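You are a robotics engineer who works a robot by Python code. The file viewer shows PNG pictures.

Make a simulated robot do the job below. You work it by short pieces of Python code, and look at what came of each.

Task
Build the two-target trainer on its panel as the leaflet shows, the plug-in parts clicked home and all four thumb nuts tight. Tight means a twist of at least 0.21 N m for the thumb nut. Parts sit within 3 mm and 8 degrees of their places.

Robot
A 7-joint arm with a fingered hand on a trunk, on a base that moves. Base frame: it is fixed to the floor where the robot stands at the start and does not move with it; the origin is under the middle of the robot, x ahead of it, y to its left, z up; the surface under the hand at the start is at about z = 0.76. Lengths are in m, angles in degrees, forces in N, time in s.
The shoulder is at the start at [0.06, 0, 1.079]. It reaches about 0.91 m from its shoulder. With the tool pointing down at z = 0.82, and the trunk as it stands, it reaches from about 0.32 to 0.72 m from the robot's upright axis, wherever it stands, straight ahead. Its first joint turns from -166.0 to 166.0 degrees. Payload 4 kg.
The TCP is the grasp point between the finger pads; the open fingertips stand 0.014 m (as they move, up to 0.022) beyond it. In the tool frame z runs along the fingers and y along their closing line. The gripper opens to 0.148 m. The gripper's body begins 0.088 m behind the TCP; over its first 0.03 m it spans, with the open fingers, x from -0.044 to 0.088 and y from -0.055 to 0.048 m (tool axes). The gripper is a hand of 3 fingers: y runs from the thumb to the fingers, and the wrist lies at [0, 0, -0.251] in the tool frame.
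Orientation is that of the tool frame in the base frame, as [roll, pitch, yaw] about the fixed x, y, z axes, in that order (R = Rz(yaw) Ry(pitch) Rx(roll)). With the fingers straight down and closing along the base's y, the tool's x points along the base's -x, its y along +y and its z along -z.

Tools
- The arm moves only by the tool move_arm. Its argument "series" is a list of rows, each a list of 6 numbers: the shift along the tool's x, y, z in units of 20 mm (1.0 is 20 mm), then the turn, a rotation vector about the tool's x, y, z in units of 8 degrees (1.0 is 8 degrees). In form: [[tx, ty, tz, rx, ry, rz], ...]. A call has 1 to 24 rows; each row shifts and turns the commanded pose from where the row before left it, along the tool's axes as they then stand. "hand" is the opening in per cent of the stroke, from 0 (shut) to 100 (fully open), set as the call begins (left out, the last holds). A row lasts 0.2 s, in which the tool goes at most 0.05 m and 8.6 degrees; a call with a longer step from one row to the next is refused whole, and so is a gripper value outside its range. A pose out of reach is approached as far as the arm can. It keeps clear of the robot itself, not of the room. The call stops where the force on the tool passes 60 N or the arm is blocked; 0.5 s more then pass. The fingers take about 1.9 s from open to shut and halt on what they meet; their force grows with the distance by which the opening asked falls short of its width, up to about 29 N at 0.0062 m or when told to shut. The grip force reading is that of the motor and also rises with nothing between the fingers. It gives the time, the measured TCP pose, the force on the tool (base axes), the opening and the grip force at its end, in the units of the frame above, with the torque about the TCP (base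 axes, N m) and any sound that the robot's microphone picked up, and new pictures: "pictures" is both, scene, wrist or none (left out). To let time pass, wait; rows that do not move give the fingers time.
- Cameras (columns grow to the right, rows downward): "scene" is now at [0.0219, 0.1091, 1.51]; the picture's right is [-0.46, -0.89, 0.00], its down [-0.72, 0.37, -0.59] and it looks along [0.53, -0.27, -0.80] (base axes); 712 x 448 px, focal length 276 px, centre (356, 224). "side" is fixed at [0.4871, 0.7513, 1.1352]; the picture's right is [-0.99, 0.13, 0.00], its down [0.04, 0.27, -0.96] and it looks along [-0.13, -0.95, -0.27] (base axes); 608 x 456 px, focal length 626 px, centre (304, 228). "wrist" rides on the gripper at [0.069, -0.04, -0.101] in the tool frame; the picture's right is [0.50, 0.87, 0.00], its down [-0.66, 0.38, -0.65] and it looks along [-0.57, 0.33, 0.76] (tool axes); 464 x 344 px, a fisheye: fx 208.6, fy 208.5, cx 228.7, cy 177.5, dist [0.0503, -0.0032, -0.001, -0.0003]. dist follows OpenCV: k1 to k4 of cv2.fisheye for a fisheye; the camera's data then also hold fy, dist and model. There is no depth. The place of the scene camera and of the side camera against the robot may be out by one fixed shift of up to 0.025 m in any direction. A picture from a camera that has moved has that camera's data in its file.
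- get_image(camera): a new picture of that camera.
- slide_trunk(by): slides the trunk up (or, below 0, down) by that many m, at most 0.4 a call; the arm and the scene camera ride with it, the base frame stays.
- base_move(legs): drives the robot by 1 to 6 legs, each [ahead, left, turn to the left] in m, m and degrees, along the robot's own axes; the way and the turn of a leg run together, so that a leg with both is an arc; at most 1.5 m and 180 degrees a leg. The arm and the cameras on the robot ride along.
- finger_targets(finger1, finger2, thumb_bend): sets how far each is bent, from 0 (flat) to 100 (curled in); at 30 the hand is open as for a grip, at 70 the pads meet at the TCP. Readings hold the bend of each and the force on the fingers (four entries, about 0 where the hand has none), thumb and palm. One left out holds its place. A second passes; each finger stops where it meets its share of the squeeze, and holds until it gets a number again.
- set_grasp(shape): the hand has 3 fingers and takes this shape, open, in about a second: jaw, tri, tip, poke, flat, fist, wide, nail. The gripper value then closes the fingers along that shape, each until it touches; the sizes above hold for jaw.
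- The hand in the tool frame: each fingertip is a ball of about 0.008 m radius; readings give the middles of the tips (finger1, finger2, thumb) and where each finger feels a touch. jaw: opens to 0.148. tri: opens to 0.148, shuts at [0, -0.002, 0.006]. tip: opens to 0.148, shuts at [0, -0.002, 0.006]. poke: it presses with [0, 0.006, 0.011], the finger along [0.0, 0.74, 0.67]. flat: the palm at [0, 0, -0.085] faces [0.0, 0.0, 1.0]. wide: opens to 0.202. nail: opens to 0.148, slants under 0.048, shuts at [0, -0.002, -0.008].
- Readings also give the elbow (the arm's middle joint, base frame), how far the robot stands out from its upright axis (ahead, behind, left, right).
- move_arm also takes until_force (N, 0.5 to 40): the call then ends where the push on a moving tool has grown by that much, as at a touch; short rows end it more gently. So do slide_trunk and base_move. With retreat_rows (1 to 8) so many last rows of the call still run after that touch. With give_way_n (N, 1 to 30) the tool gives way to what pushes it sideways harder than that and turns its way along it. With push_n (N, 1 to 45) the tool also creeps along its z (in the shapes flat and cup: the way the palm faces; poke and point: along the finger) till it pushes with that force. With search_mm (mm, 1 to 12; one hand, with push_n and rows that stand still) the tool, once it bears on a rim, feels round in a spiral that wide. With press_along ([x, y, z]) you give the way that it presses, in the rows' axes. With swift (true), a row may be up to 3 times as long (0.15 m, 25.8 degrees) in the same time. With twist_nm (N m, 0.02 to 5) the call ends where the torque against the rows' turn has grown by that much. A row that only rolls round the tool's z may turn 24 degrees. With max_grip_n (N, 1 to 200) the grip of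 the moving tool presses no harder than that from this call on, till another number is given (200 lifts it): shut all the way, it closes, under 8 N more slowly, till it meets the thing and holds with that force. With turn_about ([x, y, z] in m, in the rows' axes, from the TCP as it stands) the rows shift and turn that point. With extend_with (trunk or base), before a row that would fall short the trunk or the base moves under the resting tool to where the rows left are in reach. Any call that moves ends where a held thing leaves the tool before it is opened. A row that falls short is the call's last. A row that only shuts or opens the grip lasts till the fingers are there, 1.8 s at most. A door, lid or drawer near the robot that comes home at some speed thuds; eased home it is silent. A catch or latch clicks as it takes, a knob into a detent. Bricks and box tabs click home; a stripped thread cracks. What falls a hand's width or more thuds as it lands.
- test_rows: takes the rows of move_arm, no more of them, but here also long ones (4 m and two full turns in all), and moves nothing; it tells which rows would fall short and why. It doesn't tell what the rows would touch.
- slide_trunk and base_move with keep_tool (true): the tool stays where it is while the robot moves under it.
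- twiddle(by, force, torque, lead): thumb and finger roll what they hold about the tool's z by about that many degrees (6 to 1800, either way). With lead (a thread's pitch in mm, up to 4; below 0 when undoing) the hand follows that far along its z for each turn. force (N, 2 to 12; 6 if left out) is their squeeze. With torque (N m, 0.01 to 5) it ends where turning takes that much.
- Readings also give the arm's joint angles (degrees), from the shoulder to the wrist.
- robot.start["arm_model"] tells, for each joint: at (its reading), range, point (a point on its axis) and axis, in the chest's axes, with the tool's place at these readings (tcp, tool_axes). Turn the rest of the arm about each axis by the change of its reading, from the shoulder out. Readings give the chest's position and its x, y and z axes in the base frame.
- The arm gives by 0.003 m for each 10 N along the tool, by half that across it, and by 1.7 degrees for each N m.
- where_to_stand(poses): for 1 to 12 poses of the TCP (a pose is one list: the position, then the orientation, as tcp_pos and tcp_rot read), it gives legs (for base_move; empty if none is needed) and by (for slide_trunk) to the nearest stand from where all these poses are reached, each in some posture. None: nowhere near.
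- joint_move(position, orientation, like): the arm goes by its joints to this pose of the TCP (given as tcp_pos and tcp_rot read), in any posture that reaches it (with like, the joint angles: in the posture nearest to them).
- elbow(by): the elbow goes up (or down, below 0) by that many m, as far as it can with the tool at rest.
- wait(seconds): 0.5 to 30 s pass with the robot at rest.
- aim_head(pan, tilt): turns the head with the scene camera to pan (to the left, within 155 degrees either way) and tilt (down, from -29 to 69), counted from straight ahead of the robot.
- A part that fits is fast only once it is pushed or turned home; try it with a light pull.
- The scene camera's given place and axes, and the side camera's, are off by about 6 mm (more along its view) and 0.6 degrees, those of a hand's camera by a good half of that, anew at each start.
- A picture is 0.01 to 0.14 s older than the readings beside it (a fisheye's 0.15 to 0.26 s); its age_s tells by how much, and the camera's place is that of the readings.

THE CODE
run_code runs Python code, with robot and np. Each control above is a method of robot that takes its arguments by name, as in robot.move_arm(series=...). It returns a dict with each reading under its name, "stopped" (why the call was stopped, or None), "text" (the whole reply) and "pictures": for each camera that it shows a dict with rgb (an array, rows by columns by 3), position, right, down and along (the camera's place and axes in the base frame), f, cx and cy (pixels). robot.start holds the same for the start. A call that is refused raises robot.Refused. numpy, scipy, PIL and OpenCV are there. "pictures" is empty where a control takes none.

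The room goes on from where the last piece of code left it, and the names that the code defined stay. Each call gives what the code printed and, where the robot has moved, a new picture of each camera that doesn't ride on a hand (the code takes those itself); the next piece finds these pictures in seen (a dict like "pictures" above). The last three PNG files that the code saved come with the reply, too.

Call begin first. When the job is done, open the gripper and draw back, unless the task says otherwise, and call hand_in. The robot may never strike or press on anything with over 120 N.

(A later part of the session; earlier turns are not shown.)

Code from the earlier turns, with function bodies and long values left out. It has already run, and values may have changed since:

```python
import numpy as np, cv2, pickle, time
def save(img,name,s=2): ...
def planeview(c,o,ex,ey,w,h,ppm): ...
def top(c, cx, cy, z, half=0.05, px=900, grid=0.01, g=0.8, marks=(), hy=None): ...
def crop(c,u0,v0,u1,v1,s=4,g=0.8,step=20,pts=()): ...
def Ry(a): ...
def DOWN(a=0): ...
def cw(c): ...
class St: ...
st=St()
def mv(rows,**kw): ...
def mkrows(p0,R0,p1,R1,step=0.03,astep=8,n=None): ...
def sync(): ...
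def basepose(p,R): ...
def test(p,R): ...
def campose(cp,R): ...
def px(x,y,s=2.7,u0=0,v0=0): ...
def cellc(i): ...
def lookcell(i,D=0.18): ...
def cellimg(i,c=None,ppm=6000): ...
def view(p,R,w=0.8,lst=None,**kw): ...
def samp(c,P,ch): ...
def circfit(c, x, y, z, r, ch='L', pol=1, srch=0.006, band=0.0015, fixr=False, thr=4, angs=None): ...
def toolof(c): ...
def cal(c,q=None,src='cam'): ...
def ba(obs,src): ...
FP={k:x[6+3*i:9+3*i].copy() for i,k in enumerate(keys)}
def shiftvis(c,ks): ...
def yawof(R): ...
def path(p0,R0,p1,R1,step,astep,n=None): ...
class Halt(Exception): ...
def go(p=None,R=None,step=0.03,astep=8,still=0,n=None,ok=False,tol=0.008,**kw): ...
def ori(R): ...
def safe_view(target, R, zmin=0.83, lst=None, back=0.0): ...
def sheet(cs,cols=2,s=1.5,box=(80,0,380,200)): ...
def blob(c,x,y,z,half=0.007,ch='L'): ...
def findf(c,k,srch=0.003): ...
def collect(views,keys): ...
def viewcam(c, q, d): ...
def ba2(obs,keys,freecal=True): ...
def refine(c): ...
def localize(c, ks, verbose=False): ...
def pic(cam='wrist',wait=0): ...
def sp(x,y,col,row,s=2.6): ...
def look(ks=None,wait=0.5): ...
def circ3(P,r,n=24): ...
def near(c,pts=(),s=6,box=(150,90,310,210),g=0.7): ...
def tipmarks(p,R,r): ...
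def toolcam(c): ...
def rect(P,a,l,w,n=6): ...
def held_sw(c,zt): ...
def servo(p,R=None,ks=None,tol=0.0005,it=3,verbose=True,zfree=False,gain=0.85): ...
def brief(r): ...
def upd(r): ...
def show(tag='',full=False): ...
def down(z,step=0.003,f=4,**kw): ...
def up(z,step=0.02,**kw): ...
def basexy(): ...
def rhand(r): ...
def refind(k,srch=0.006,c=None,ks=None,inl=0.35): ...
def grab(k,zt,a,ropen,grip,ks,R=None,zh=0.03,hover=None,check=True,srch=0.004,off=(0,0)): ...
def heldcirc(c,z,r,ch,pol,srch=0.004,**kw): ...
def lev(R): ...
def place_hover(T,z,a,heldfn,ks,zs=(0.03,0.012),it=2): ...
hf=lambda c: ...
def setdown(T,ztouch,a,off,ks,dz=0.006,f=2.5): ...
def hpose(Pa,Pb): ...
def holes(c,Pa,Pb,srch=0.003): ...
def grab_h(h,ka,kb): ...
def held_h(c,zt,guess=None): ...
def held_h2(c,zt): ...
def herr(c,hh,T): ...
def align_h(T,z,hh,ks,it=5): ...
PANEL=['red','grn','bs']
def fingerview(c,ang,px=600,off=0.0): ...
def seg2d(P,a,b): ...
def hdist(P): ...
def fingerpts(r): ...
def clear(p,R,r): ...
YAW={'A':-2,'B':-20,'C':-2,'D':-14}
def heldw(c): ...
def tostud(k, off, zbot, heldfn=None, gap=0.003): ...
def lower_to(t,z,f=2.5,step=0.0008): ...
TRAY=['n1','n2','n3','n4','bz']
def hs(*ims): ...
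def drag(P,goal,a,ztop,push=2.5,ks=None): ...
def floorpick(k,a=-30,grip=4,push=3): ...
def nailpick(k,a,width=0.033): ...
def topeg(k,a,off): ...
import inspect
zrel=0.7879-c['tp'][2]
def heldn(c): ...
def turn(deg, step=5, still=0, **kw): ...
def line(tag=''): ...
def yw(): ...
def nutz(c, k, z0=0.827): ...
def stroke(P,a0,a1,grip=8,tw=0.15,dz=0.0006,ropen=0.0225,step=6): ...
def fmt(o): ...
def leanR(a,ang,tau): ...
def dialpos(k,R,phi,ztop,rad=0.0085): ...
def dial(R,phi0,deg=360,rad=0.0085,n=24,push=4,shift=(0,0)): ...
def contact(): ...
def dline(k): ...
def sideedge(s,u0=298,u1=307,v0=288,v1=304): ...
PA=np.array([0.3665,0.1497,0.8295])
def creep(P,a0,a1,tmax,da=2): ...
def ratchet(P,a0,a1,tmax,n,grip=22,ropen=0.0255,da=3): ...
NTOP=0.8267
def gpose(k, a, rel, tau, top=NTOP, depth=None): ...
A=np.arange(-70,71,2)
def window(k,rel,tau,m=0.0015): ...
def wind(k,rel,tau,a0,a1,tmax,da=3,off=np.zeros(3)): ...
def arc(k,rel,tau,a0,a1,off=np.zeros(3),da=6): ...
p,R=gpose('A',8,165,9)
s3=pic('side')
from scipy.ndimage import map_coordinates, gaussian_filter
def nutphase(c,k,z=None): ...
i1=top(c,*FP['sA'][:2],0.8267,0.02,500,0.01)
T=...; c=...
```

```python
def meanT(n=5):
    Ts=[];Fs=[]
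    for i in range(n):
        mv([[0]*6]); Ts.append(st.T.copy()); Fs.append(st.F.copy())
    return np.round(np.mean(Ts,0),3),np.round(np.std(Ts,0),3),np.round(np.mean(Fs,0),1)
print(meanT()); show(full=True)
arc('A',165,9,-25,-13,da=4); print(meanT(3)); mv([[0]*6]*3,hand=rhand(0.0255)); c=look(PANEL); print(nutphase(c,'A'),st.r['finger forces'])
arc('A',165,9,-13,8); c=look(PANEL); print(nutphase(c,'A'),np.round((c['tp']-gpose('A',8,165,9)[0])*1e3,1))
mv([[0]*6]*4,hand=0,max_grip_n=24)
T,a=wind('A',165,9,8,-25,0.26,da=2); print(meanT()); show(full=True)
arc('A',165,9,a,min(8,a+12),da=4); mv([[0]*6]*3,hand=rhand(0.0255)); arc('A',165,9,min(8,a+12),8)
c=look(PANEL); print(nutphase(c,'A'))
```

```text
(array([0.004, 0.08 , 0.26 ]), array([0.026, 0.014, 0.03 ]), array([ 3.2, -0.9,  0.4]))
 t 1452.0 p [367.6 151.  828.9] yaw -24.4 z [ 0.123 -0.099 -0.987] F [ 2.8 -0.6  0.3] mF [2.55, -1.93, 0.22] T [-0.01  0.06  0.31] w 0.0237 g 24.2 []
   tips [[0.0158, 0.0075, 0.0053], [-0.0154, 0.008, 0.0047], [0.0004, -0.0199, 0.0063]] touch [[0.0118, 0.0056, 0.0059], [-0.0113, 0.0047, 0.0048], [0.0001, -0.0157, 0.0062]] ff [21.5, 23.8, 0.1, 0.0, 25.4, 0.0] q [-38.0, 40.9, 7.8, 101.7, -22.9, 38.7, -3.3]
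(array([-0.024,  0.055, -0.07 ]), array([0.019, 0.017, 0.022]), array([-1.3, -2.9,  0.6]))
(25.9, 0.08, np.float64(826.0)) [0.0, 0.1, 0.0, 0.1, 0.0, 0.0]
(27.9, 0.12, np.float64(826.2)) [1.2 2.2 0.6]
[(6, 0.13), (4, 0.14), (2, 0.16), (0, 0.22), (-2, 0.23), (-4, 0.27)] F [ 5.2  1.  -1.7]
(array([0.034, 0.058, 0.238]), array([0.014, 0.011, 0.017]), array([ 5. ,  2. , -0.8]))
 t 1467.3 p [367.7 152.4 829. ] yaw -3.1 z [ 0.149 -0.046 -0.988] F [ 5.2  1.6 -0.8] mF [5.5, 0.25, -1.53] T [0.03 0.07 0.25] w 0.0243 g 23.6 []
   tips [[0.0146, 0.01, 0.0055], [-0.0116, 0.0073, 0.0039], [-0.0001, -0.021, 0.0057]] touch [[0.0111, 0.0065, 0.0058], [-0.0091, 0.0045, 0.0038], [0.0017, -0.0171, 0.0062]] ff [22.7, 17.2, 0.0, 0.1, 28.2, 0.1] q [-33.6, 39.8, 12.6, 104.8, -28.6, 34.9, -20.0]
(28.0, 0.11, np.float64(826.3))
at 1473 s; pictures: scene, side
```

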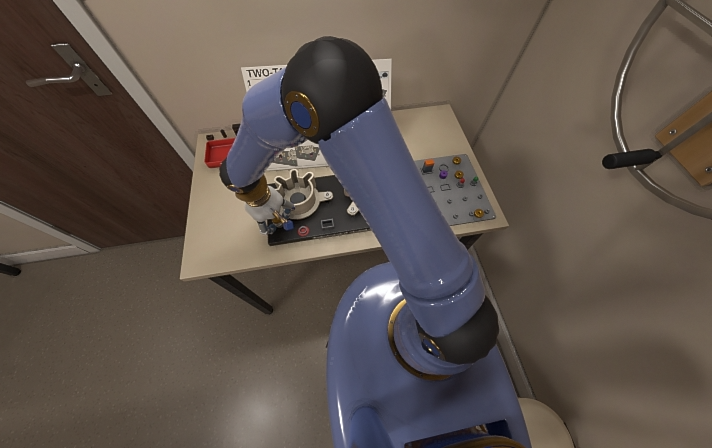

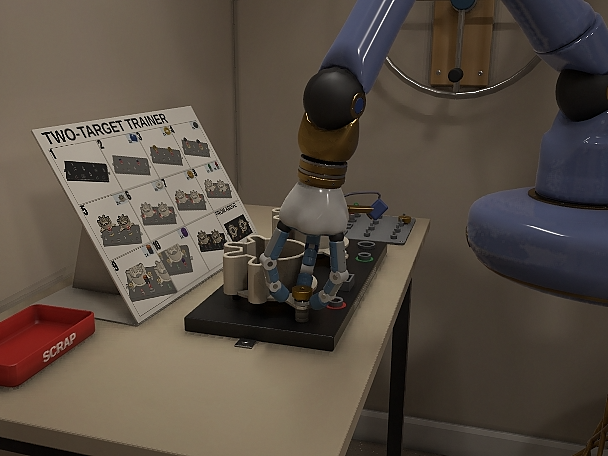

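```python
def wind(k,rel,tau,a0,a1,tmax,da=3,off=np.zeros(3)):
    log=[]; a=a0
    while a>a1+1e-6:
        a=max(a1,a-(da if not log or log[-1][1]<tmax-0.07 else 2))
        p,R=gpose(k,a,rel,tau); go(p+off,R,still=1); T=st.T[2]
        if T>tmax-0.05: T=(T+3*meanT(3)[0][2])/4
        log.append((int(a),round(float(T),2)))
        if T>=tmax or np.linalg.norm(st.F)>14: break
    print(log,'F',np.round(st.F,1),'T',np.round(st.T,2)); return T,a
def tighten(k,rel,tau,a0,a1,aopen,tmax=0.30,n=6,ks=PANEL,grip=24,ropen=0.0255):
    for i in range(n):
        p,R=gpose(k,a0,rel,tau); c=servo(p,R,ks,it=2,verbose=False); print('start',np.round((c['tp']-p)*1e3,1),'phase',nutphase(c,k),'ff',max(st.r['finger forces']))
        mv([[0]*6]*4,hand=0,max_grip_n=grip)
        T,a=wind(k,rel,tau,a0,a1,tmax)
        if T>=tmax: print('mean',meanT(5)); show(full=True)
        b=a
        while b<a0 and (st.T[2]>0.06 or b<aopen):
            b=min(a0,b+3); go(*gpose(k,b,rel,tau),still=1)
        print('unwound to',b,round(st.T[2],2))
        mv([[0]*6]*3,hand=rhand(ropen)); arc(k,rel,tau,b,a0)
        if T>=tmax: break
    c=look(ks); print('end phase',nutphase(c,k)); return T
tighten('A',165,9,8,-25,-18)
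```

```text
start [ 0.2 -0.1  0.6] phase (26.7, 0.11, np.float64(825.8)) ff 0.1
[(5, 0.06), (2, 0.14), (-1, 0.25), (-3, 0.27), (-5, 0.29), (-7, 0.27), (-9, 0.28), (-11, 0.27), (-13, 0.31)] F [ 4.2 -1.3  1.5] T [0.01 0.08 0.31]
mean (array([-0.005,  0.081,  0.324]), array([0.012, 0.014, 0.024]), array([ 4.1, -1.4,  0.2]))
 t 1489.4 p [365.6 150.8 828. ] yaw -12.3 z [ 0.138 -0.071 -0.988] F [ 3.8 -1.3 -0.4] mF [3.03, -2.19, 0.03] T [0.01 0.08 0.32] w 0.0248 g 24.0 []
   tips [[0.0158, 0.0081, 0.0053], [-0.0156, 0.0081, 0.0043], [-0.0002, -0.0194, 0.0048]] touch [[0.0105, 0.0065, 0.0061], [-0.0132, 0.0055, 0.0046], [0.0004, -0.0144, 0.0045]] ff [20.7, 24.8, 0.0, 0.1, 24.2, 0.0] q [-35.6, 40.1, 10.4, 104.1, -26.1, 36.2, -12.8]
unwound to -1 -0.04
end phase (14.0, 0.08, np.float64(826.2))
at 1496 s; pictures: scene, side
```

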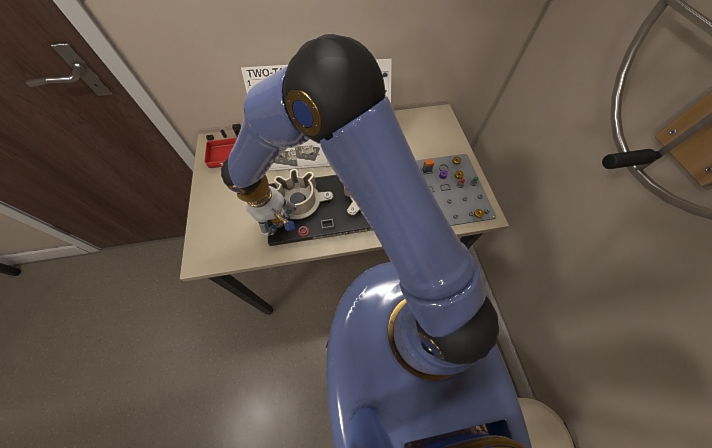

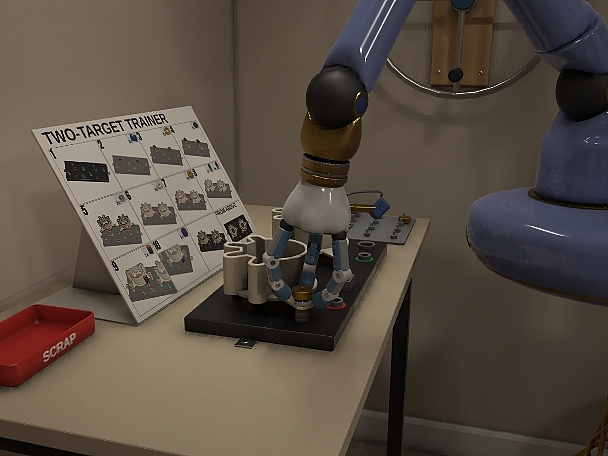

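```python
def leave(z=0.91):
    r=go(st.cp+[0,0,0.03],step=0.005,until_force=4,ok=True)
    if r['stopped']: show('TOUCH leaving',True); raise Halt('touch')
    up(z,0.015)
leave()
go([0.42,-0.20,0.92],DOWN(-30))
P=FP['n4']; go([P[0],P[1],0.90]); go([P[0],P[1],0.83],step=0.015,hand=rhand(0.026))
c=look(TRAY); print(c['used']); refind('n4',0.004,c=c); refind('n2',0.004,c=c)
save(c['rgb'],'b.png',2); save(near(c,s=6,box=(170,70,300,190)),'a.png',1)
```

```text
['n2', 'n4', 'bz']
n4 moved by [ 0.1 -0.   0. ] inl 0.96 r 2.9
n2 moved by [-0.1  0.1  0. ] inl 1.0 r 3.6
at 1506 s; pictures: scene, side, b.png, a.png
```

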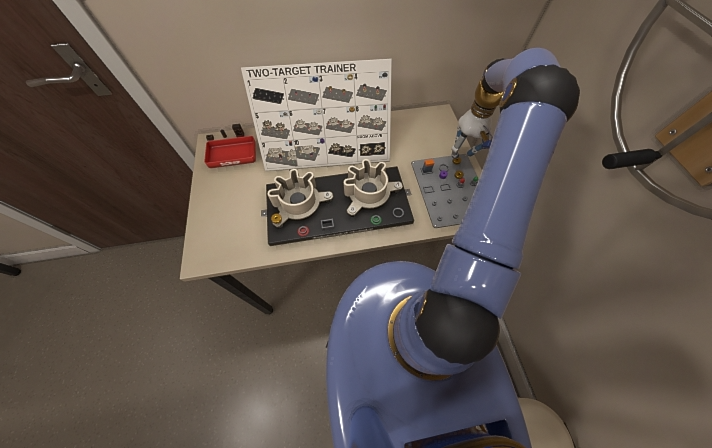

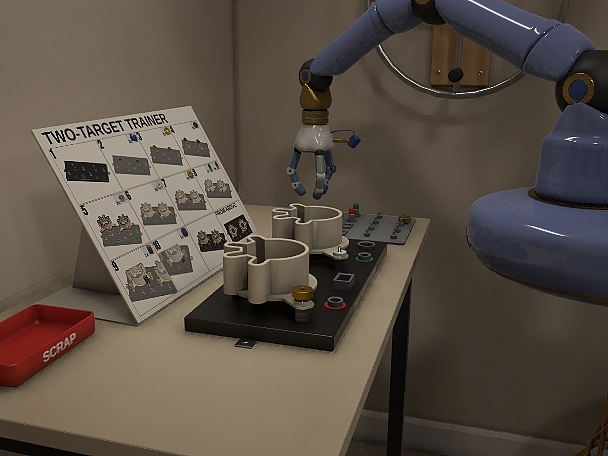

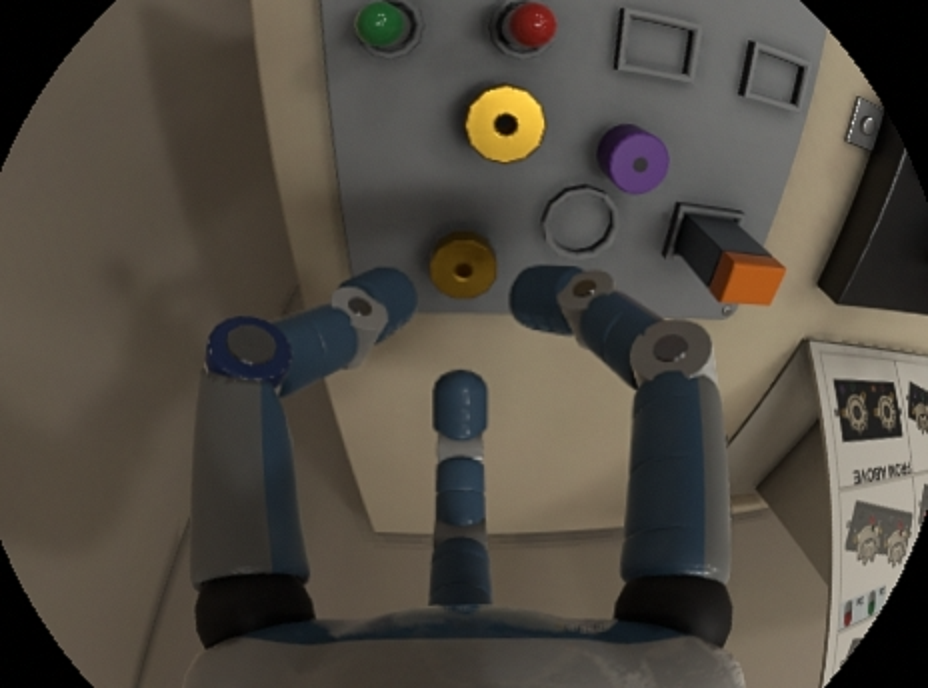

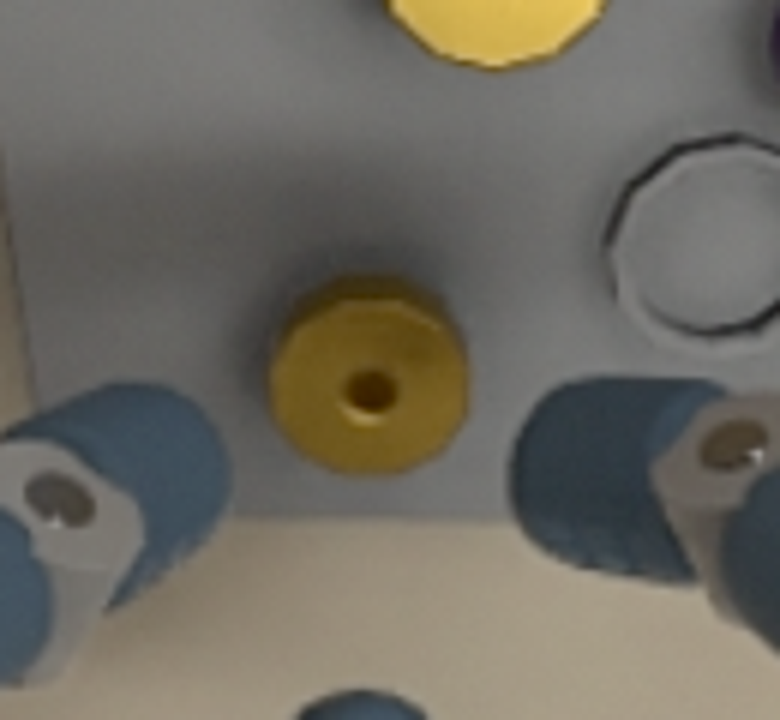

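```python
def picknut(k,a,zt=0.7835,ropen=0.026):
    global zrel
    c=grab(k,zt,a,ropen,10,TRAY,check=True,hover=0.828)
    zrel=FP[k][2]-c['tp'][2]; print('zrel',zrel)
    o=heldn(c)
    go([st.cp[0],st.cp[1],0.805],step=0.003,until_force=4); up(0.85,0.012)
    TRAY.remove(k)
    c=look(TRAY); show('lifted',True)
    o=heldn(c); o2=heldcirc(c,zrel,0.014,'Y',1,srch=0.003)
    return c,o
c,o=picknut('n4',-30)
a1=near(c,s=5,box=(170,100,300,220))
YAW['D']=-12
c,t=tostud('D',o,zrel-0.013,heldn,gap=0.003)
print(t)
c,r=lower_to(t,0.8298-zrel-0.003,f=2.5,step=0.0008)
print(c['tp'],nutz(c,'D'))
save(hs(a1,near(c,s=5,box=(170,100,300,220))),'a.png',1)
```

```text
n4 moved by [-0.1 -0.1  0. ] inl 1.0 r 3.1
servo 1 err [-0.1  0.1 -0.2] 0.46 ['n2', 'n4', 'bz'] at [ 513.7 -447.6  813.7]
pre [0.8 1.3 1.1]
servo 1 err [ 0.4 -0.2 -0.9] 0.43 ['n2', 'n4', 'bz'] at [ 513.2 -447.3  784.4]
grip t 1515.7 p [ 512.4 -446.   784.6] yaw -30.1 z [ 0.005  0.005 -1.   ] F [-0.5  0.1  1.4] mF [-0.08, -0.24, 0.1] T [0.01 0.   0.  ] w 0.0222 g 7.3 []
   tips [[0.0159, 0.0107, 0.0043], [-0.0186, 0.0099, 0.0065], [0.0004, -0.0183, 0.0061]] touch [[0.011, 0.0067, 0.005], [-0.0128, 0.0079, 0.0062], [-0.0003, -0.0116, 0.0066]] ff [5.7, 6.5, 0.1, 0.0, 6.7, 0.0] q [34.3, 62.2, 7.9, 65.9, -8.4, 52.3, -85.1]
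zrel -0.003859365092427125
held (array([ 0.2,  1.1, -3.9]), np.float64(3.0), np.float64(1.0))
lifted t 1519.7 p [ 513.6 -445.8  849.2] yaw -30.1 z [ 0.005  0.005 -1.   ] F [ 0.5  0.8 -1.4] mF [-0.02, 0.25, -0.74] T [-0.04 -0.03  0.  ] w 0.0221 g 7.1 []
   tips [[0.0175, 0.0094, 0.005], [-0.0169, 0.0108, 0.0065], [0.0004, -0.0183, 0.0061]] touch [[0.0125, 0.0071, 0.0053], [-0.0123, 0.0078, 0.0063], [0.0003, -0.0123, 0.0055]] ff [6.3, 6.5, 0.0, 0.0, 7.1, 0.0] q [34.6, 55.8, 8.6, 66.3, -7.9, 58.4, -85.3]
held (array([ 0.1,  1.1, -3.9]), np.float64(2.9), np.float64(1.0))
held (array([-0.4,  1. , -3.9]), np.float64(13.2), np.float64(0.54))
held (array([ 0.2,  1.6, -3.9]), np.float64(3.0), np.float64(0.93))
servo 1 err [-1.1  0.3  1.6] 0.29 ['grn', 'bs'] at [ 427.8 -218.   873.4]
servo 1 err [-0.2 -0.9  0.5] 0.31 ['grn', 'bs'] at [ 427.  -216.8  846.8]
servo 4 err [-0.2 -0.2 -0.4] 0.34 ['grn', 'bs'] at [ 426.9 -217.4  839.8]
[ 0.4268 -0.2177  0.8394]
lowered [-0.4 -0.   4. ]
 t 1537.6 p [ 427.1 -218.2  834.7] yaw -11.9 z [ 0.008  0.002 -1.   ] F [ 1.7  1.9 -1.9] mF [1.42, 0.61, -1.36] T [ 0.02 -0.01 -0.01] w 0.0222 g 9.0 []
   tips [[0.017, 0.0098, 0.0054], [-0.0177, 0.0109, 0.0061], [0.0001, -0.0169, 0.0063]] touch [[0.0114, 0.0067, 0.0054], [-0.0127, 0.0086, 0.0062], [0.0005, -0.0121, 0.0063]] ff [6.0, 7.7, 0.0, 0.1, 5.5, 0.0] q [19.6, 35.5, 13.3, 111.5, -13.3, 34.2, -75.5]
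[ 0.4264 -0.2177  0.8347] (np.float64(0.8304599154411032), 0.00018820396330705203, np.float64(0.5555555555555556), np.float64(0.013664544228805893))
at 1538 s; pictures: scene, side, a.png
```

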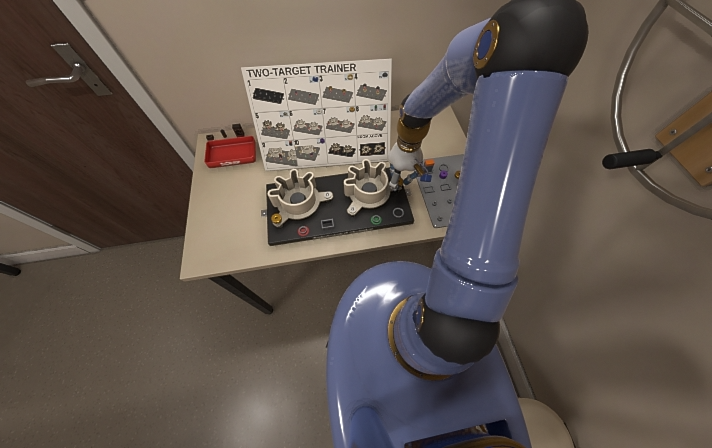

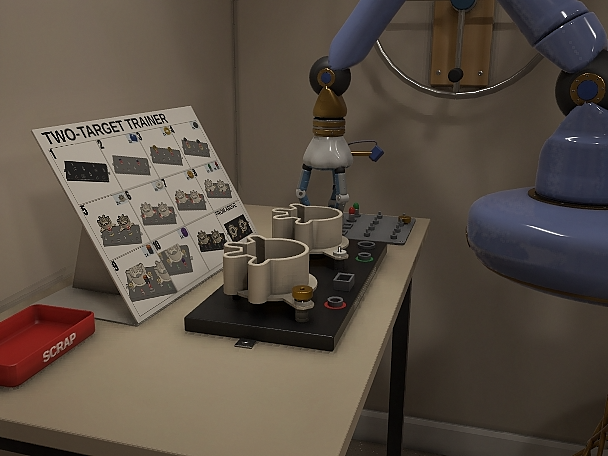

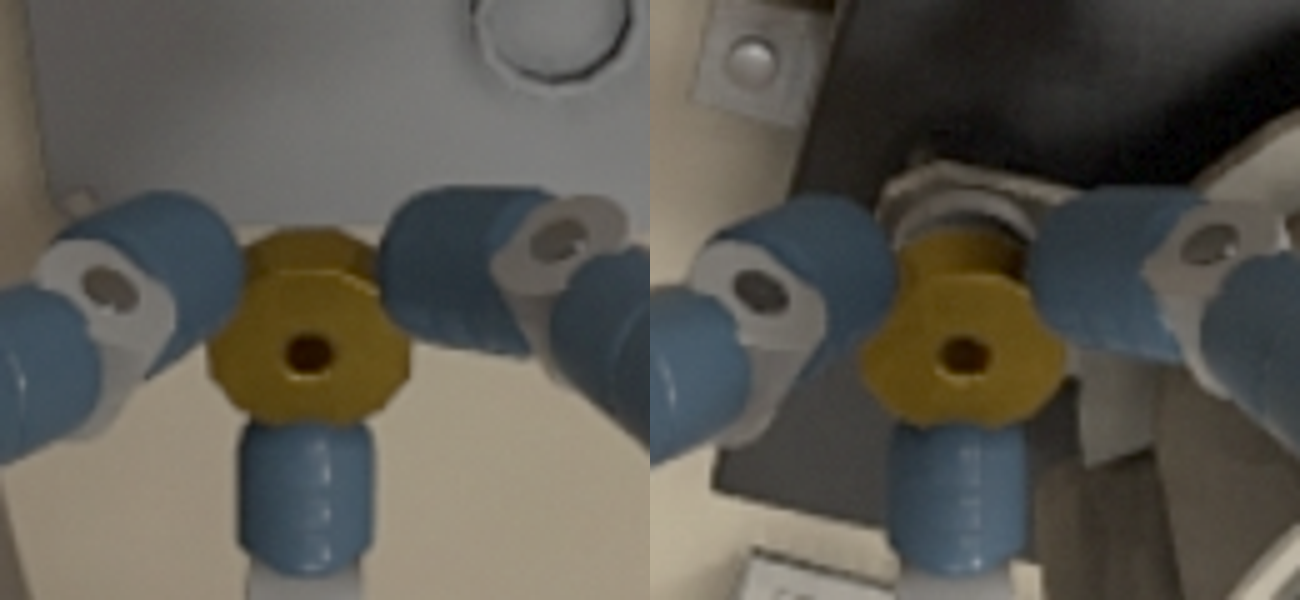

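```python
def startthread(k,a0,a1,zg,n=3,ropen=0.0255):
    # held nut has just met the thread
    c=look(PANEL); st.cp=c['tp'].copy()
    go(st.cp+np.r_[np.clip(st.F[:2]*0.00025,-0.0006,0.0006),0],step=0.001,still=2)
    mv([[0]*6]*8,push_n=3); line('push')
    a=yw(); turn(a-a1,push_n=3,still=1); line('fwd'); sync()
    P=np.array([*FP['s'+k][:2],zg])
    for i in range(n):
        mv([[0]*6]*3,hand=rhand(ropen)); ff=max(st.r['finger forces'])
        c=look(PANEL); st.cp=c['tp'].copy()
        go(P,DOWN(a0),astep=6,step=0.002); c=servo(P,DOWN(a0),PANEL,it=1,verbose=False); print('ff',ff,max(st.r['finger forces']),'phase',nutphase(c,k),np.round((c['tp']-P)*1e3,1))
        mv([[0]*6]*3,hand=0,max_grip_n=10)
        turn(a0-a1,push_n=2.5,still=1); line('fwd'); sync()
    mid=(a0+a1)/2
    mv([[0]*6]*3,hand=rhand(ropen)); c=look(PANEL); st.cp=c['tp'].copy(); go(P,DOWN(mid),astep=6,step=0.002); c=look(PANEL); print('phase',nutphase(c,k))
    mv([[0]*6]*3,hand=0,max_grip_n=10)
    r=go(P+[0,0,0.003],step=0.0005,until_force=4,ok=True,still=2); show('pull'); c=look(PANEL); print(np.round(c['tp']*1e3,1),nutz(c,k))
    st.cp=c['tp'].copy()
    if not r['stopped']: go(P,step=0.001)
    mv([[0]*6]*3,hand=rhand(ropen)); c=look(PANEL); st.cp=c['tp'].copy(); print('phase',nutphase(c,k)); return c,r
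c,r=startthread('D',-4,-21,0.8335)
save(near(c,s=5,box=(150,90,310,230)),'a.png',1)
```

```text
push t1540.7 [ 427.1 -218.6  833.4] yaw -11.9 F [ 0.7 -0.3  3. ] T [ 0.03  0.01 -0.04] w 0.0239 g 10.3 
fwd t1541.8 [ 427.1 -218.7  833.4] yaw -20.8 F [-1.1  0.5  2.2] T [-0.03  0.03  0.02] w 0.0233 g 9.9 
ff 0.1 0.1 phase (27.7, 0.08, np.float64(830.5)) [-0.1  0.5 -0.5]
fwd t1549.2 [ 426.8 -215.7  831.6] yaw -21.0 F [ 1.9 -1.1  4.1] T [-0.05  0.02  0.04] w 0.023 g 9.6 
ff 0.1 0.1 phase (13.7, 0.14, np.float64(830.1)) [-0.9  0.1 -0.1]
fwd t1557.3 [ 426.2 -217.1  834.6] yaw -21.1 F [0.7 0.1 1.6] T [ 0.03 -0.04  0.07] w 0.0225 g 7.0 
ff 0.1 0.1 phase (0.0, 0.11, np.float64(830.1)) [ 0.  -0.   0.1]
fwd t1564.9 [ 427.6 -216.9  832.1] yaw -20.9 F [ 0.2 -1.4  3.6] T [-0.03  0.06  0.  ] w 0.0239 g 9.9 
phase (17.4, 0.08, np.float64(830.3))
pull t 1571.4 p [ 428.3 -216.8  835.3] yaw -12.6 z [ 0.006 -0.007 -1.   ] F [-0.9 -0.  -2.2] mF [-0.39, 1.01, -2.81] T [ 0.02  0.04 -0.02] w 0.0253 g 10.2 []
[ 427.2 -216.   835. ] (np.float64(0.8303998130779264), 8.843029387560479e-05, np.float64(0.5416666666666666), np.float64(0.013809331084022297))
phase (18.3, 0.1, np.float64(830.5))
at 1575 s; pictures: scene, side, a.png
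```

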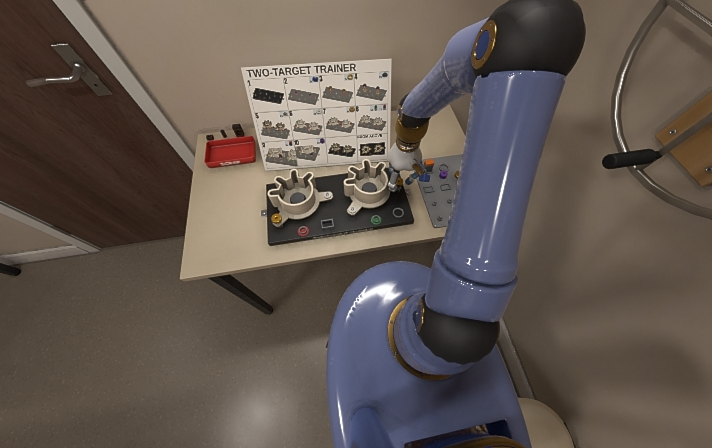

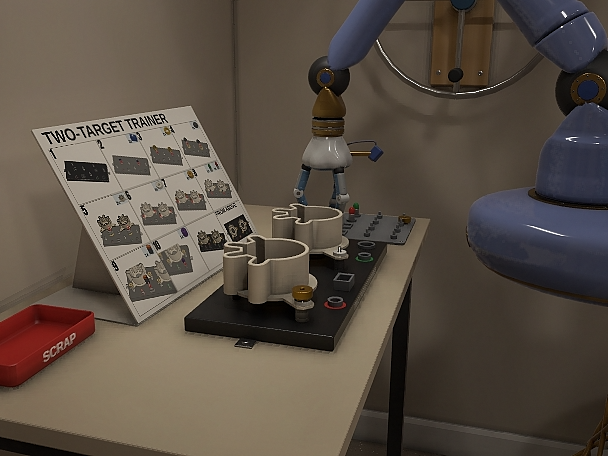

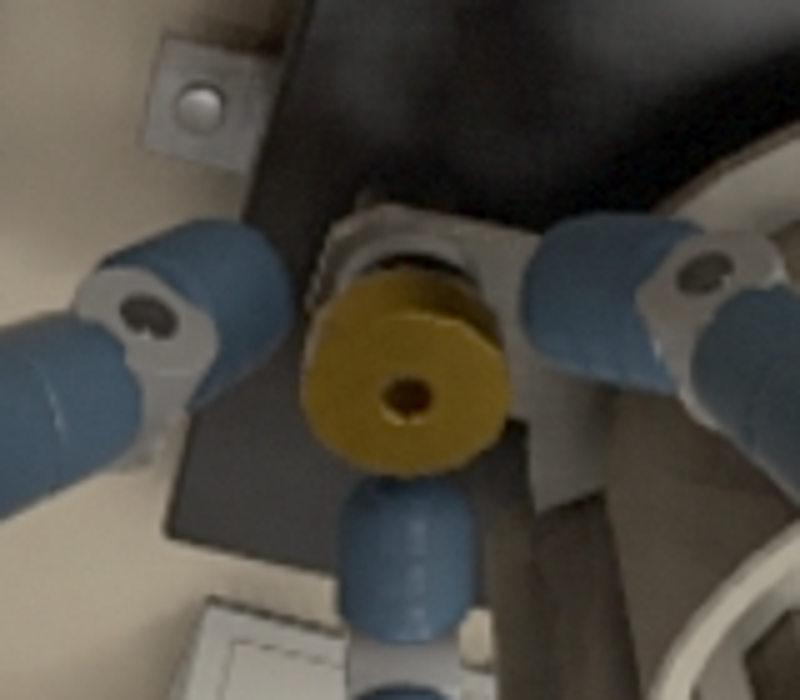

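```python
TH_BALL=np.array([0,-0.0075,0.007])
def dialdown(k,ang,tau,ztop,n,rad=0.0115,push=5,first=True):
    a=ang+90; a=a-360 if a>85 else a
    R=leanR(a,ang,tau); p=dialpos(k,R,ang,ztop+0.001,rad)
    print('clear',round(1e3*min(clear(dialpos(k,R,ph,0.8275,rad),R,0.0095) for ph in range(0,360,15)),1))
    if first:
        mv([[0]*6]*3,hand=rhand(0.0095))
        cur=yawof(st.cR)[0]
        if abs((a-cur+180)%360-180)>100: go([p[0],p[1],0.91],DOWN((a+cur)/2))
        go([p[0],p[1],0.91],DOWN(a)); go([p[0],p[1],0.90],R,astep=4)
    go(p+[0,0,0.008],R,step=0.006,until_force=4)
    c=servo(p+[0,0,0.005],R,PANEL,it=1)
    r=go(p-[0,0,0.005],step=0.001,until_force=2.5,ok=True); dline(k)
    if not r['stopped']: raise Halt('no touch')
    mv([[0]*6]*4,push_n=push,press_along=list(R.T@np.array([0,0,-1.])))
    S=np.array([*FP['s'+k][:2],0]); Q=[]
    for i in range(4):
        dial(R,ang-90*i,deg=90,rad=rad,n=6,push=push); dline(k); q=contact()
        if q is not None: Q.append(q-S)
    sh=-np.mean(Q,0)[:2] if len(Q)==4 else np.zeros(2); sh=np.clip(sh,-0.002,0.002)*0.8; print('shift',sh)
    for i in range(n-1):
        r=dial(R,ang,rad=rad,push=push,shift=sh if i==0 else (0,0)); dline(k)
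        if r['stopped']: break
    sync(); go(st.cp+[0,0,0.035],step=0.005)
    c=look(PANEL); st.cp=c['tp'].copy(); return c
leave(0.90)
c=dialdown('D',-90,16,0.8303,8)
print(nutphase(c,'D'),nutz(c,'D'))
save(near(c,s=5,box=(150,70,310,210)),'a.png',1)
```

```text
clear 4.9
servo 1 err [-0.5  1.  -0.7] 0.13 ['grn', 'bs'] at [ 427.8 -223.4  853.8]
t1586.7 [ 428.2 -222.   849. ] F [-0.4 -0.3  0.7] contact [  0.6 -11.7 831.6] others False False stopped in row 7: the force on the tool changed by as much as was asked; the commanded pose now lies on the row's line, as far along as the tool got
t1589.5 [ 417.  -210.9  848. ] F [ 1.6 -3.8  7.3] contact [-10.5  -1.4 830.1] others False False 
t1591.0 [ 428.2 -199.7  848.8] F [-0.3 -0.1  2.3] contact [  1.5  10.  831.4] others False False 
t1592.8 [ 438.7 -210.3  846.4] F [-0.1  2.3  5. ] contact [  9.7   2.5 831.6] others False False 
t1594.5 [ 428.9 -220.3  848.9] F [3.4 2.4 6.9] contact [  0.5 -10.5 831.5] others False False 
shift [-0.0002 -0.0001]
t1599.8 [ 431.  -221.2  847.7] F [3.6 2.3 7.9] contact [  2.9  -9.8 830.8] others False False 
t1605.1 [ 429.8 -221.3  847.8] F [3.4 1.6 8.2] contact [  1.6 -10.4 830.2] others False False 
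t1610.4 [ 429.7 -221.2  847.6] F [3.7 0.8 7.8] contact [  3.3  -9.8 829.7] others False False 
t1615.7 [ 429.3 -220.9  845.9] F [2.8 2.3 7.3] contact [  1.3 -10.8 829.2] others False False 
t1621.0 [ 429.7 -221.1  846. ] F [3.9 1.5 9.1] contact [  0.5 -10.9 829.1] others False False 
t1626.3 [ 429.3 -220.7  845.8] F [3.3 2.2 6.8] contact [  1.5 -11.1 828.4] others False False 
t1631.6 [ 429.6 -220.8  845.7] F [2.8 2.  6.4] contact [  0.2 -11.5 828.6] others False False 
(1.2, 0.09, np.float64(828.4)) (np.float64(0.8283961007440851), 0.00010682074365232273, np.float64(0.8472222222222222), np.float64(0.013740194268243732))
at 1634 s; pictures: scene, side, a.png
```

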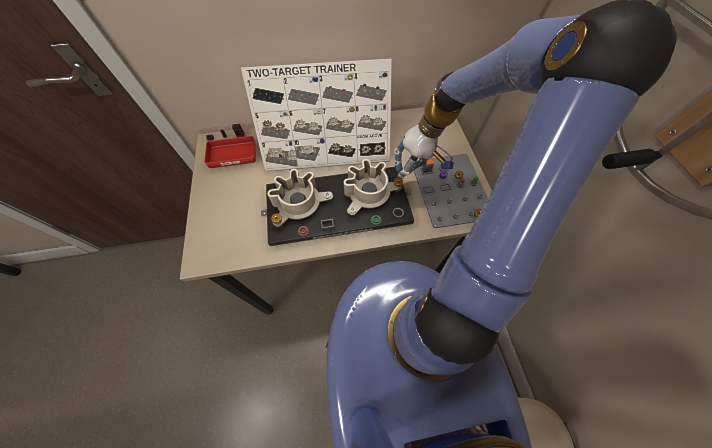

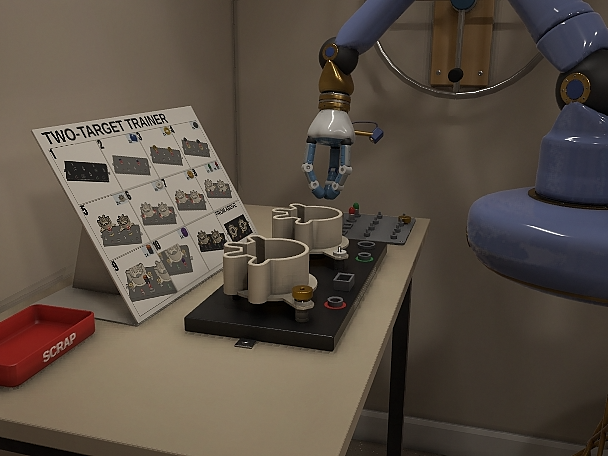

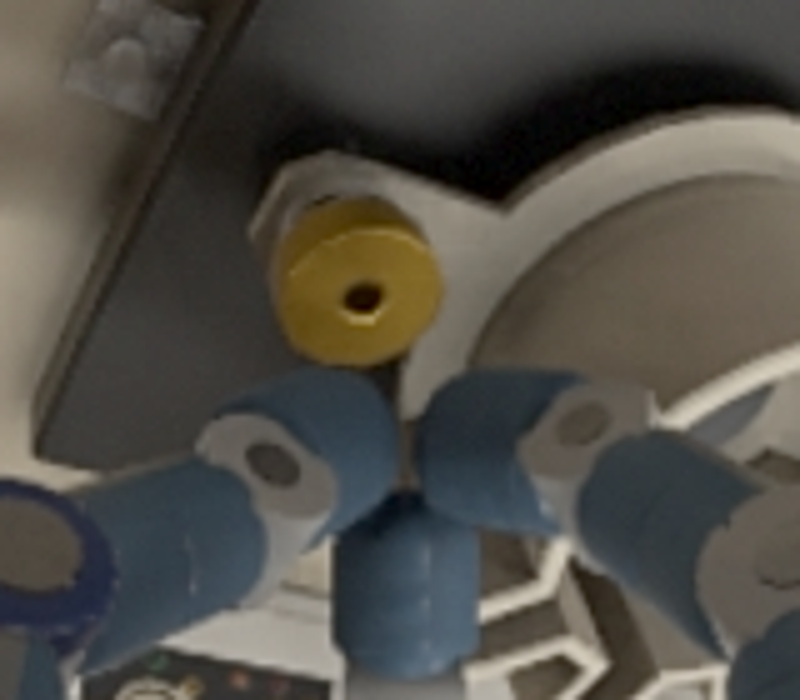

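```python
c=dialdown('D',-90,16,0.828,6,first=False); print(nutphase(c,'D'),nutz(c,'D'))
c=dialdown('D',-90,16,0.827,2,first=False,push=7); print(nutphase(c,'D'),nutz(c,'D'))
```

```text
clear 4.9
servo 1 err [0.  0.3 0.8] 0.29 ['grn', 'bs'] at [ 427.2 -222.7  850. ]
t1638.8 [ 428.5 -223.5  846.2] F [ 0.4 -0.2  1.6] contact [  2.1 -13.6 829.2] others False False stopped in row 7: the force on the tool changed by as much as was asked; the commanded pose now lies on the row's line, as far along as the tool got
t1641.8 [ 417.1 -213.   846.3] F [ 0.6 -3.   6. ] contact [ -9.1  -4.  828.8] others False False 
t1643.5 [ 427.1 -198.9  846.1] F [-1.1 -1.   3.8] contact [  1.6  12.  828.9] others False False 
t1645.2 [ 438.9 -209.8  844. ] F [-0.2  3.3  5.1] contact [ 10.7   2.6 828.3] others False False 
t1646.8 [ 430.  -221.4  846.8] F [3.1 2.2 6.9] contact [  1.7 -11.9 829.1] others False False 
shift [-0.001   0.0003]
t1652.1 [ 428.  -222.8  845.9] F [3.3 1.  6.3] contact [  1.1 -12.2 828.5] others False False 
t1657.3 [ 428.3 -222.7  845.6] F [3.9 1.1 6.6] contact [  1.2 -12.1 828.2] others False False 
t1662.6 [ 428.1 -222.4  845.5] F [3.1 1.6 6.5] contact [ -0.  -12.7 827.4] others False False 
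t1667.9 [ 428.1 -222.7  845.7] F [1.9 2.6 7.3] contact [ -0.4 -12.2 827.9] others False False 
t1673.1 [ 427.7 -221.4  845.7] F [2.7 1.9 7.5] contact [ -0.2 -10.8 828.5] others False False 
(3.2, 0.12, np.float64(826.1)) (np.float64(0.8261348196167213), 0.00034462722794503743, np.float64(0.8333333333333334), np.float64(0.013682006164178546))
clear 4.9
servo 1 err [ 0.  -0.6  0.6] 0.4 ['bs'] at [ 427.2 -221.8  849.2]
t1680.6 [ 425.6 -224.2  844.1] F [ 0.1 -0.8  1.3] contact [  0.1 -13.8 826.8] others False False stopped in row 8: the force on the tool changed by as much as was asked; the commanded pose now lies on the row's line, as far along as the tool got
t1683.2 [ 414.9 -214.2  845.8] F [ 3.1 -4.2  9.3] contact [-10.7  -4.7 827.4] others False False 
t1684.7 [ 425.  -200.5  844.8] F [-1.4  0.2  4. ] contact [ -0.7  10.4 829.5] others False False 
t1686.4 [ 437.5 -208.8  843.1] F [-2.1  4.2  7.2] contact [ 10.9   4.2 828.9] others False False 
t1688.1 [ 428.1 -221.6  845.4] F [ 4.3  2.  11.2] contact [  1.3 -12.  827.5] others False False 
shift [-0.0001  0.0004]
t1693.4 [ 428.1 -221.   843. ] F [3.9 1.7 8.6] contact [  0.3 -10.3 826.3] others False False 
(0.3, 0.09, np.float64(826.4)) (np.float64(0.82641216609421), 4.447030277686017e-05, np.float64(0.7361111111111112), np.float64(0.013787851328718993))
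at 1696 s; pictures: scene, side
```

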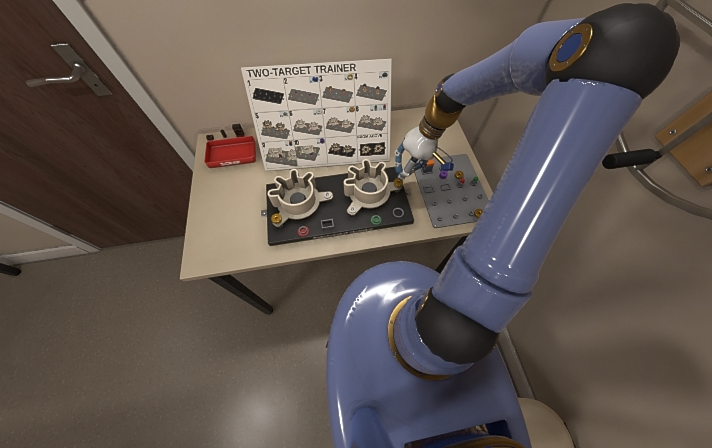

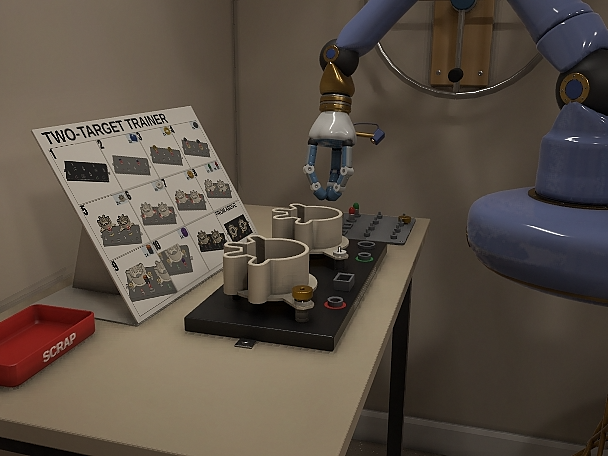

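```python
A=np.arange(-130,-10+120,2)
def window2(k,rel,tau,h,m=0.0015,rg=0.0185,ro=0.0225):
    def P(a): return gpose(k,a,rel,tau,top=0.8263,depth=-h)
    cg=np.array([clear(*P(a),rg) for a in A]); co=np.array([clear(*P(a),ro) for a in A])
    best=(0,)
    for i in range(len(A)):
        if co[i]<m: continue
        j=i
        while j>0 and cg[j-1]>=m: j-=1
        best=max(best,(int(A[i]-A[j]),int(A[i]),int(A[j])))
    return best
for h in (0,0.002,0.003,0.004):
    for tau in (0,4):
        res=sorted([(window2('B',rel,tau,h),rel) for rel in (range(0,360,30) if tau else [0])],reverse=True)[:3]
        print(h,tau,res)
for z in (0.835,0.837):
  for r_ in (0.018,0.022):
    print(z,r_,' '.join('%d:%.0f'%(a,1e3*clear([*FP['sB'][:2],z],DOWN(a),r_)) for a in range(-150,86,5)))
```

```text
0 0 [((6, -16, -22), 0)]
0 4 [((10, -8, -18), 120), ((10, -10, -20), 150), ((10, -10, -20), 60)]
0.002 0 [((10, -14, -24), 0)]
0.002 4 [((14, 22, 8), 180), ((14, -6, -20), 120), ((12, -8, -20), 150)]
0.003 0 [((12, -12, -24), 0)]
0.003 4 [((44, 22, -22), 180), ((18, -4, -22), 150), ((14, -6, -20), 120)]
0.004 0 [((12, -12, -24), 0)]
0.004 4 [((46, 22, -24), 180), ((22, 0, -22), 150), ((18, -6, -24), 30)]
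0.835 0.018 -150:1 -145:3 -140:5 -135:2 -130:-0 -125:-1 -120:-2 -115:-1 -110:0 -105:2 -100:2 -95:1 -90:-2 -85:-4 -80:-6 -75:-8 -70:-9 -65:-9 -60:-9 -55:-9 -50:-9 -45:-8 -40:-6 -35:-4 -30:-2 -25:1 -20:4 -15:5 -10:3 -5:2 0:2 5:2 10:2 15:2 20:2 25:1 30:-2 35:-4 40:-6 45:-8 50:-9 55:-9 60:-9 65:-9 70:-9 75:-8 80:-6 85:-4
0.835 0.022 -150:-1 -145:2 -140:3 -135:-0 -130:-3 -125:-4 -120:-4 -115:-4 -110:-2 -105:-1 -100:-1 -95:-1 -90:-3 -85:-6 -80:-9 -75:-9 -70:-11 -65:-12 -60:-12 -55:-12 -50:-11 -45:-9 -40:-9 -35:-6 -30:-3 -25:-0 -20:3 -15:3 -10:1 -5:-0 0:-1 5:-0 10:-1 15:-1 20:-1 25:-1 30:-3 35:-6 40:-9 45:-9 50:-11 55:-12 60:-12 65:-12 70:-11 75:-9 80:-9 85:-6
0.837 0.018 -150:2 -145:4 -140:5 -135:3 -130:1 -125:-0 -120:-1 -115:-0 -110:1 -105:3 -100:3 -95:2 -90:-1 -85:-4 -80:-6 -75:-7 -70:-7 -65:-8 -60:-8 -55:-8 -50:-7 -45:-7 -40:-5 -35:-3 -30:-1 -25:2 -20:5 -15:6 -10:4 -5:3 0:3 5:3 10:3 15:3 20:3 25:2 30:-1 35:-4 40:-6 45:-7 50:-7 55:-8 60:-8 65:-8 70:-7 75:-7 80:-5 85:-3
0.837 0.022 -150:0 -145:3 -140:3 -135:0 -130:-2 -125:-3 -120:-4 -115:-3 -110:-2 -105:0 -100:0 -95:-0 -90:-3 -85:-6 -80:-8 -75:-9 -70:-10 -65:-10 -60:-10 -55:-10 -50:-10 -45:-9 -40:-7 -35:-6 -30:-3 -25:0 -20:3 -15:4 -10:2 -5:1 0:0 5:1 10:0 15:0 20:0 25:-0 30:-3 35:-6 40:-8 45:-9 50:-10 55:-10 60:-10 65:-10 70:-10 75:-9 80:-7 85:-6
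at 1696 s; pictures: none, as the robot has not moved
```

```python
up(0.885,0.01)
SD=FP['sD']
go([SD[0],SD[1],0.885],DOWN(8),astep=4,hand=rhand(0.0225))
def hiwind(P,a0,a1,tmax,da=3):
    log=[]; a=a0
    while a>a1+1e-6:
        a=max(a1,a-(da if not log or log[-1][1]<tmax-0.07 else 2))
        go(P,DOWN(a),still=1); T=st.T[2]
        if T>tmax-0.05: T=(T+3*meanT(3)[0][2])/4
        log.append((int(a),round(float(T),2)))
        if T>=tmax or np.linalg.norm(st.F[:2])>12: break
    print(log,'F',np.round(st.F,1),'T',np.round(st.T,2),'w',st.r['width']); return T,a
P=np.array([SD[0],SD[1],0.8358])
go(P+[0,0,0.012],step=0.008,until_force=4); servo(P+[0,0,0.008],DOWN(8),PANEL,it=1)
r=down(P[2],0.002,f=3); c=servo(P,DOWN(8),PANEL,it=2); print(nutphase(c,'D')); show(full=True)
mv([[0]*6]*4,hand=0,max_grip_n=22); show('grip',True)
c=look(PANEL); print(np.round((c['tp']-P)*1e3,1)); a1=near(c,s=5,box=(150,90,310,230))
T,a=hiwind(P,8,-19,0.30); show(full=True)
c=look(PANEL); print(np.round((c['tp']-P)*1e3,1))
save(hs(a1,near(c,s=5,box=(150,90,310,230))),'a.png',1)
```

```text
servo 1 err [-0.3  0.5  0. ] 0.39 ['grn', 'bs'] at [ 427.5 -216.7  843.8]
servo 2 err [ 0.8  0.2 -0.5] 0.25 ['grn', 'bs'] at [ 426.5 -216.4  836.3]
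(28.4, 0.12, np.float64(826.4))
 t 1705.8 p [ 426.4 -216.7  836.4] yaw 8.0 z [-0.004  0.001 -1.   ] F [-2.  -4.6  0.8] mF [-3.49, -2.7, 0.74] T [ 0.13 -0.1  -0.05] w 0.0292 g 0.0 []
   tips [[0.02, 0.0102, 0.0064], [-0.019, 0.0098, 0.0057], [-0.0002, -0.0224, 0.0058]] touch [None, [-0.0428, 0.0285, -0.0218], None] ff [0.1, 4.9, 0.0, 0.1, 0.0, 0.0] q [24.8, 36.6, 20.2, 110.8, -20.2, 36.2, -89.5]
grip t 1707.0 p [ 428.1 -216.2  837.5] yaw 8.2 z [-0.007 -0.001 -1.   ] F [ 0.2 -0.8  5.6] mF [-1.37, -1.96, 2.58] T [ 0.01 -0.01  0.  ] w 0.0221 g 5.4 []
   tips [[0.015, 0.0083, 0.0043], [-0.0149, 0.0087, 0.0044], [0.0008, -0.0181, 0.0058]] touch [[0.0121, 0.0068, 0.0093], [-0.0118, 0.0057, 0.0097], [0.0009, -0.0133, 0.0098]] ff [2.7, 3.1, 0.1, 0.1, 3.9, 0.1] q [24.5, 36.6, 20.2, 110.6, -20.3, 36.6, -89.4]
[0.4 1.1 1.4]
[(5, 0.06), (2, 0.07), (-1, 0.07), (-4, 0.08), (-7, 0.11), (-10, 0.11), (-13, 0.11), (-16, 0.12), (-19, 0.13)] F [-0.9 -1.5  9. ] T [-0.04  0.06  0.13] w 0.021
 t 1713.0 p [ 428.1 -216.2  838.4] yaw -18.5 z [-0.006  0.    -1.   ] F [-0.9 -1.5  9. ] mF None T [-0.04  0.06  0.13] w 0.021 g 21.2 []
   tips [[0.0148, 0.0057, 0.0042], [-0.0123, 0.0083, 0.0045], [0.0, -0.014, 0.0036]] touch [[0.0129, 0.0061, 0.0124], [-0.0113, 0.0058, 0.0127], [0.0009, -0.0152, 0.0129]] ff [22.0, 16.6, 0.0, 0.0, 21.1, 0.0] q [19.3, 35.7, 13.6, 110.3, -13.8, 35.8, -67.9]
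[1.4 0.9 2.4]
at 1714 s; pictures: scene, side, a.png
```

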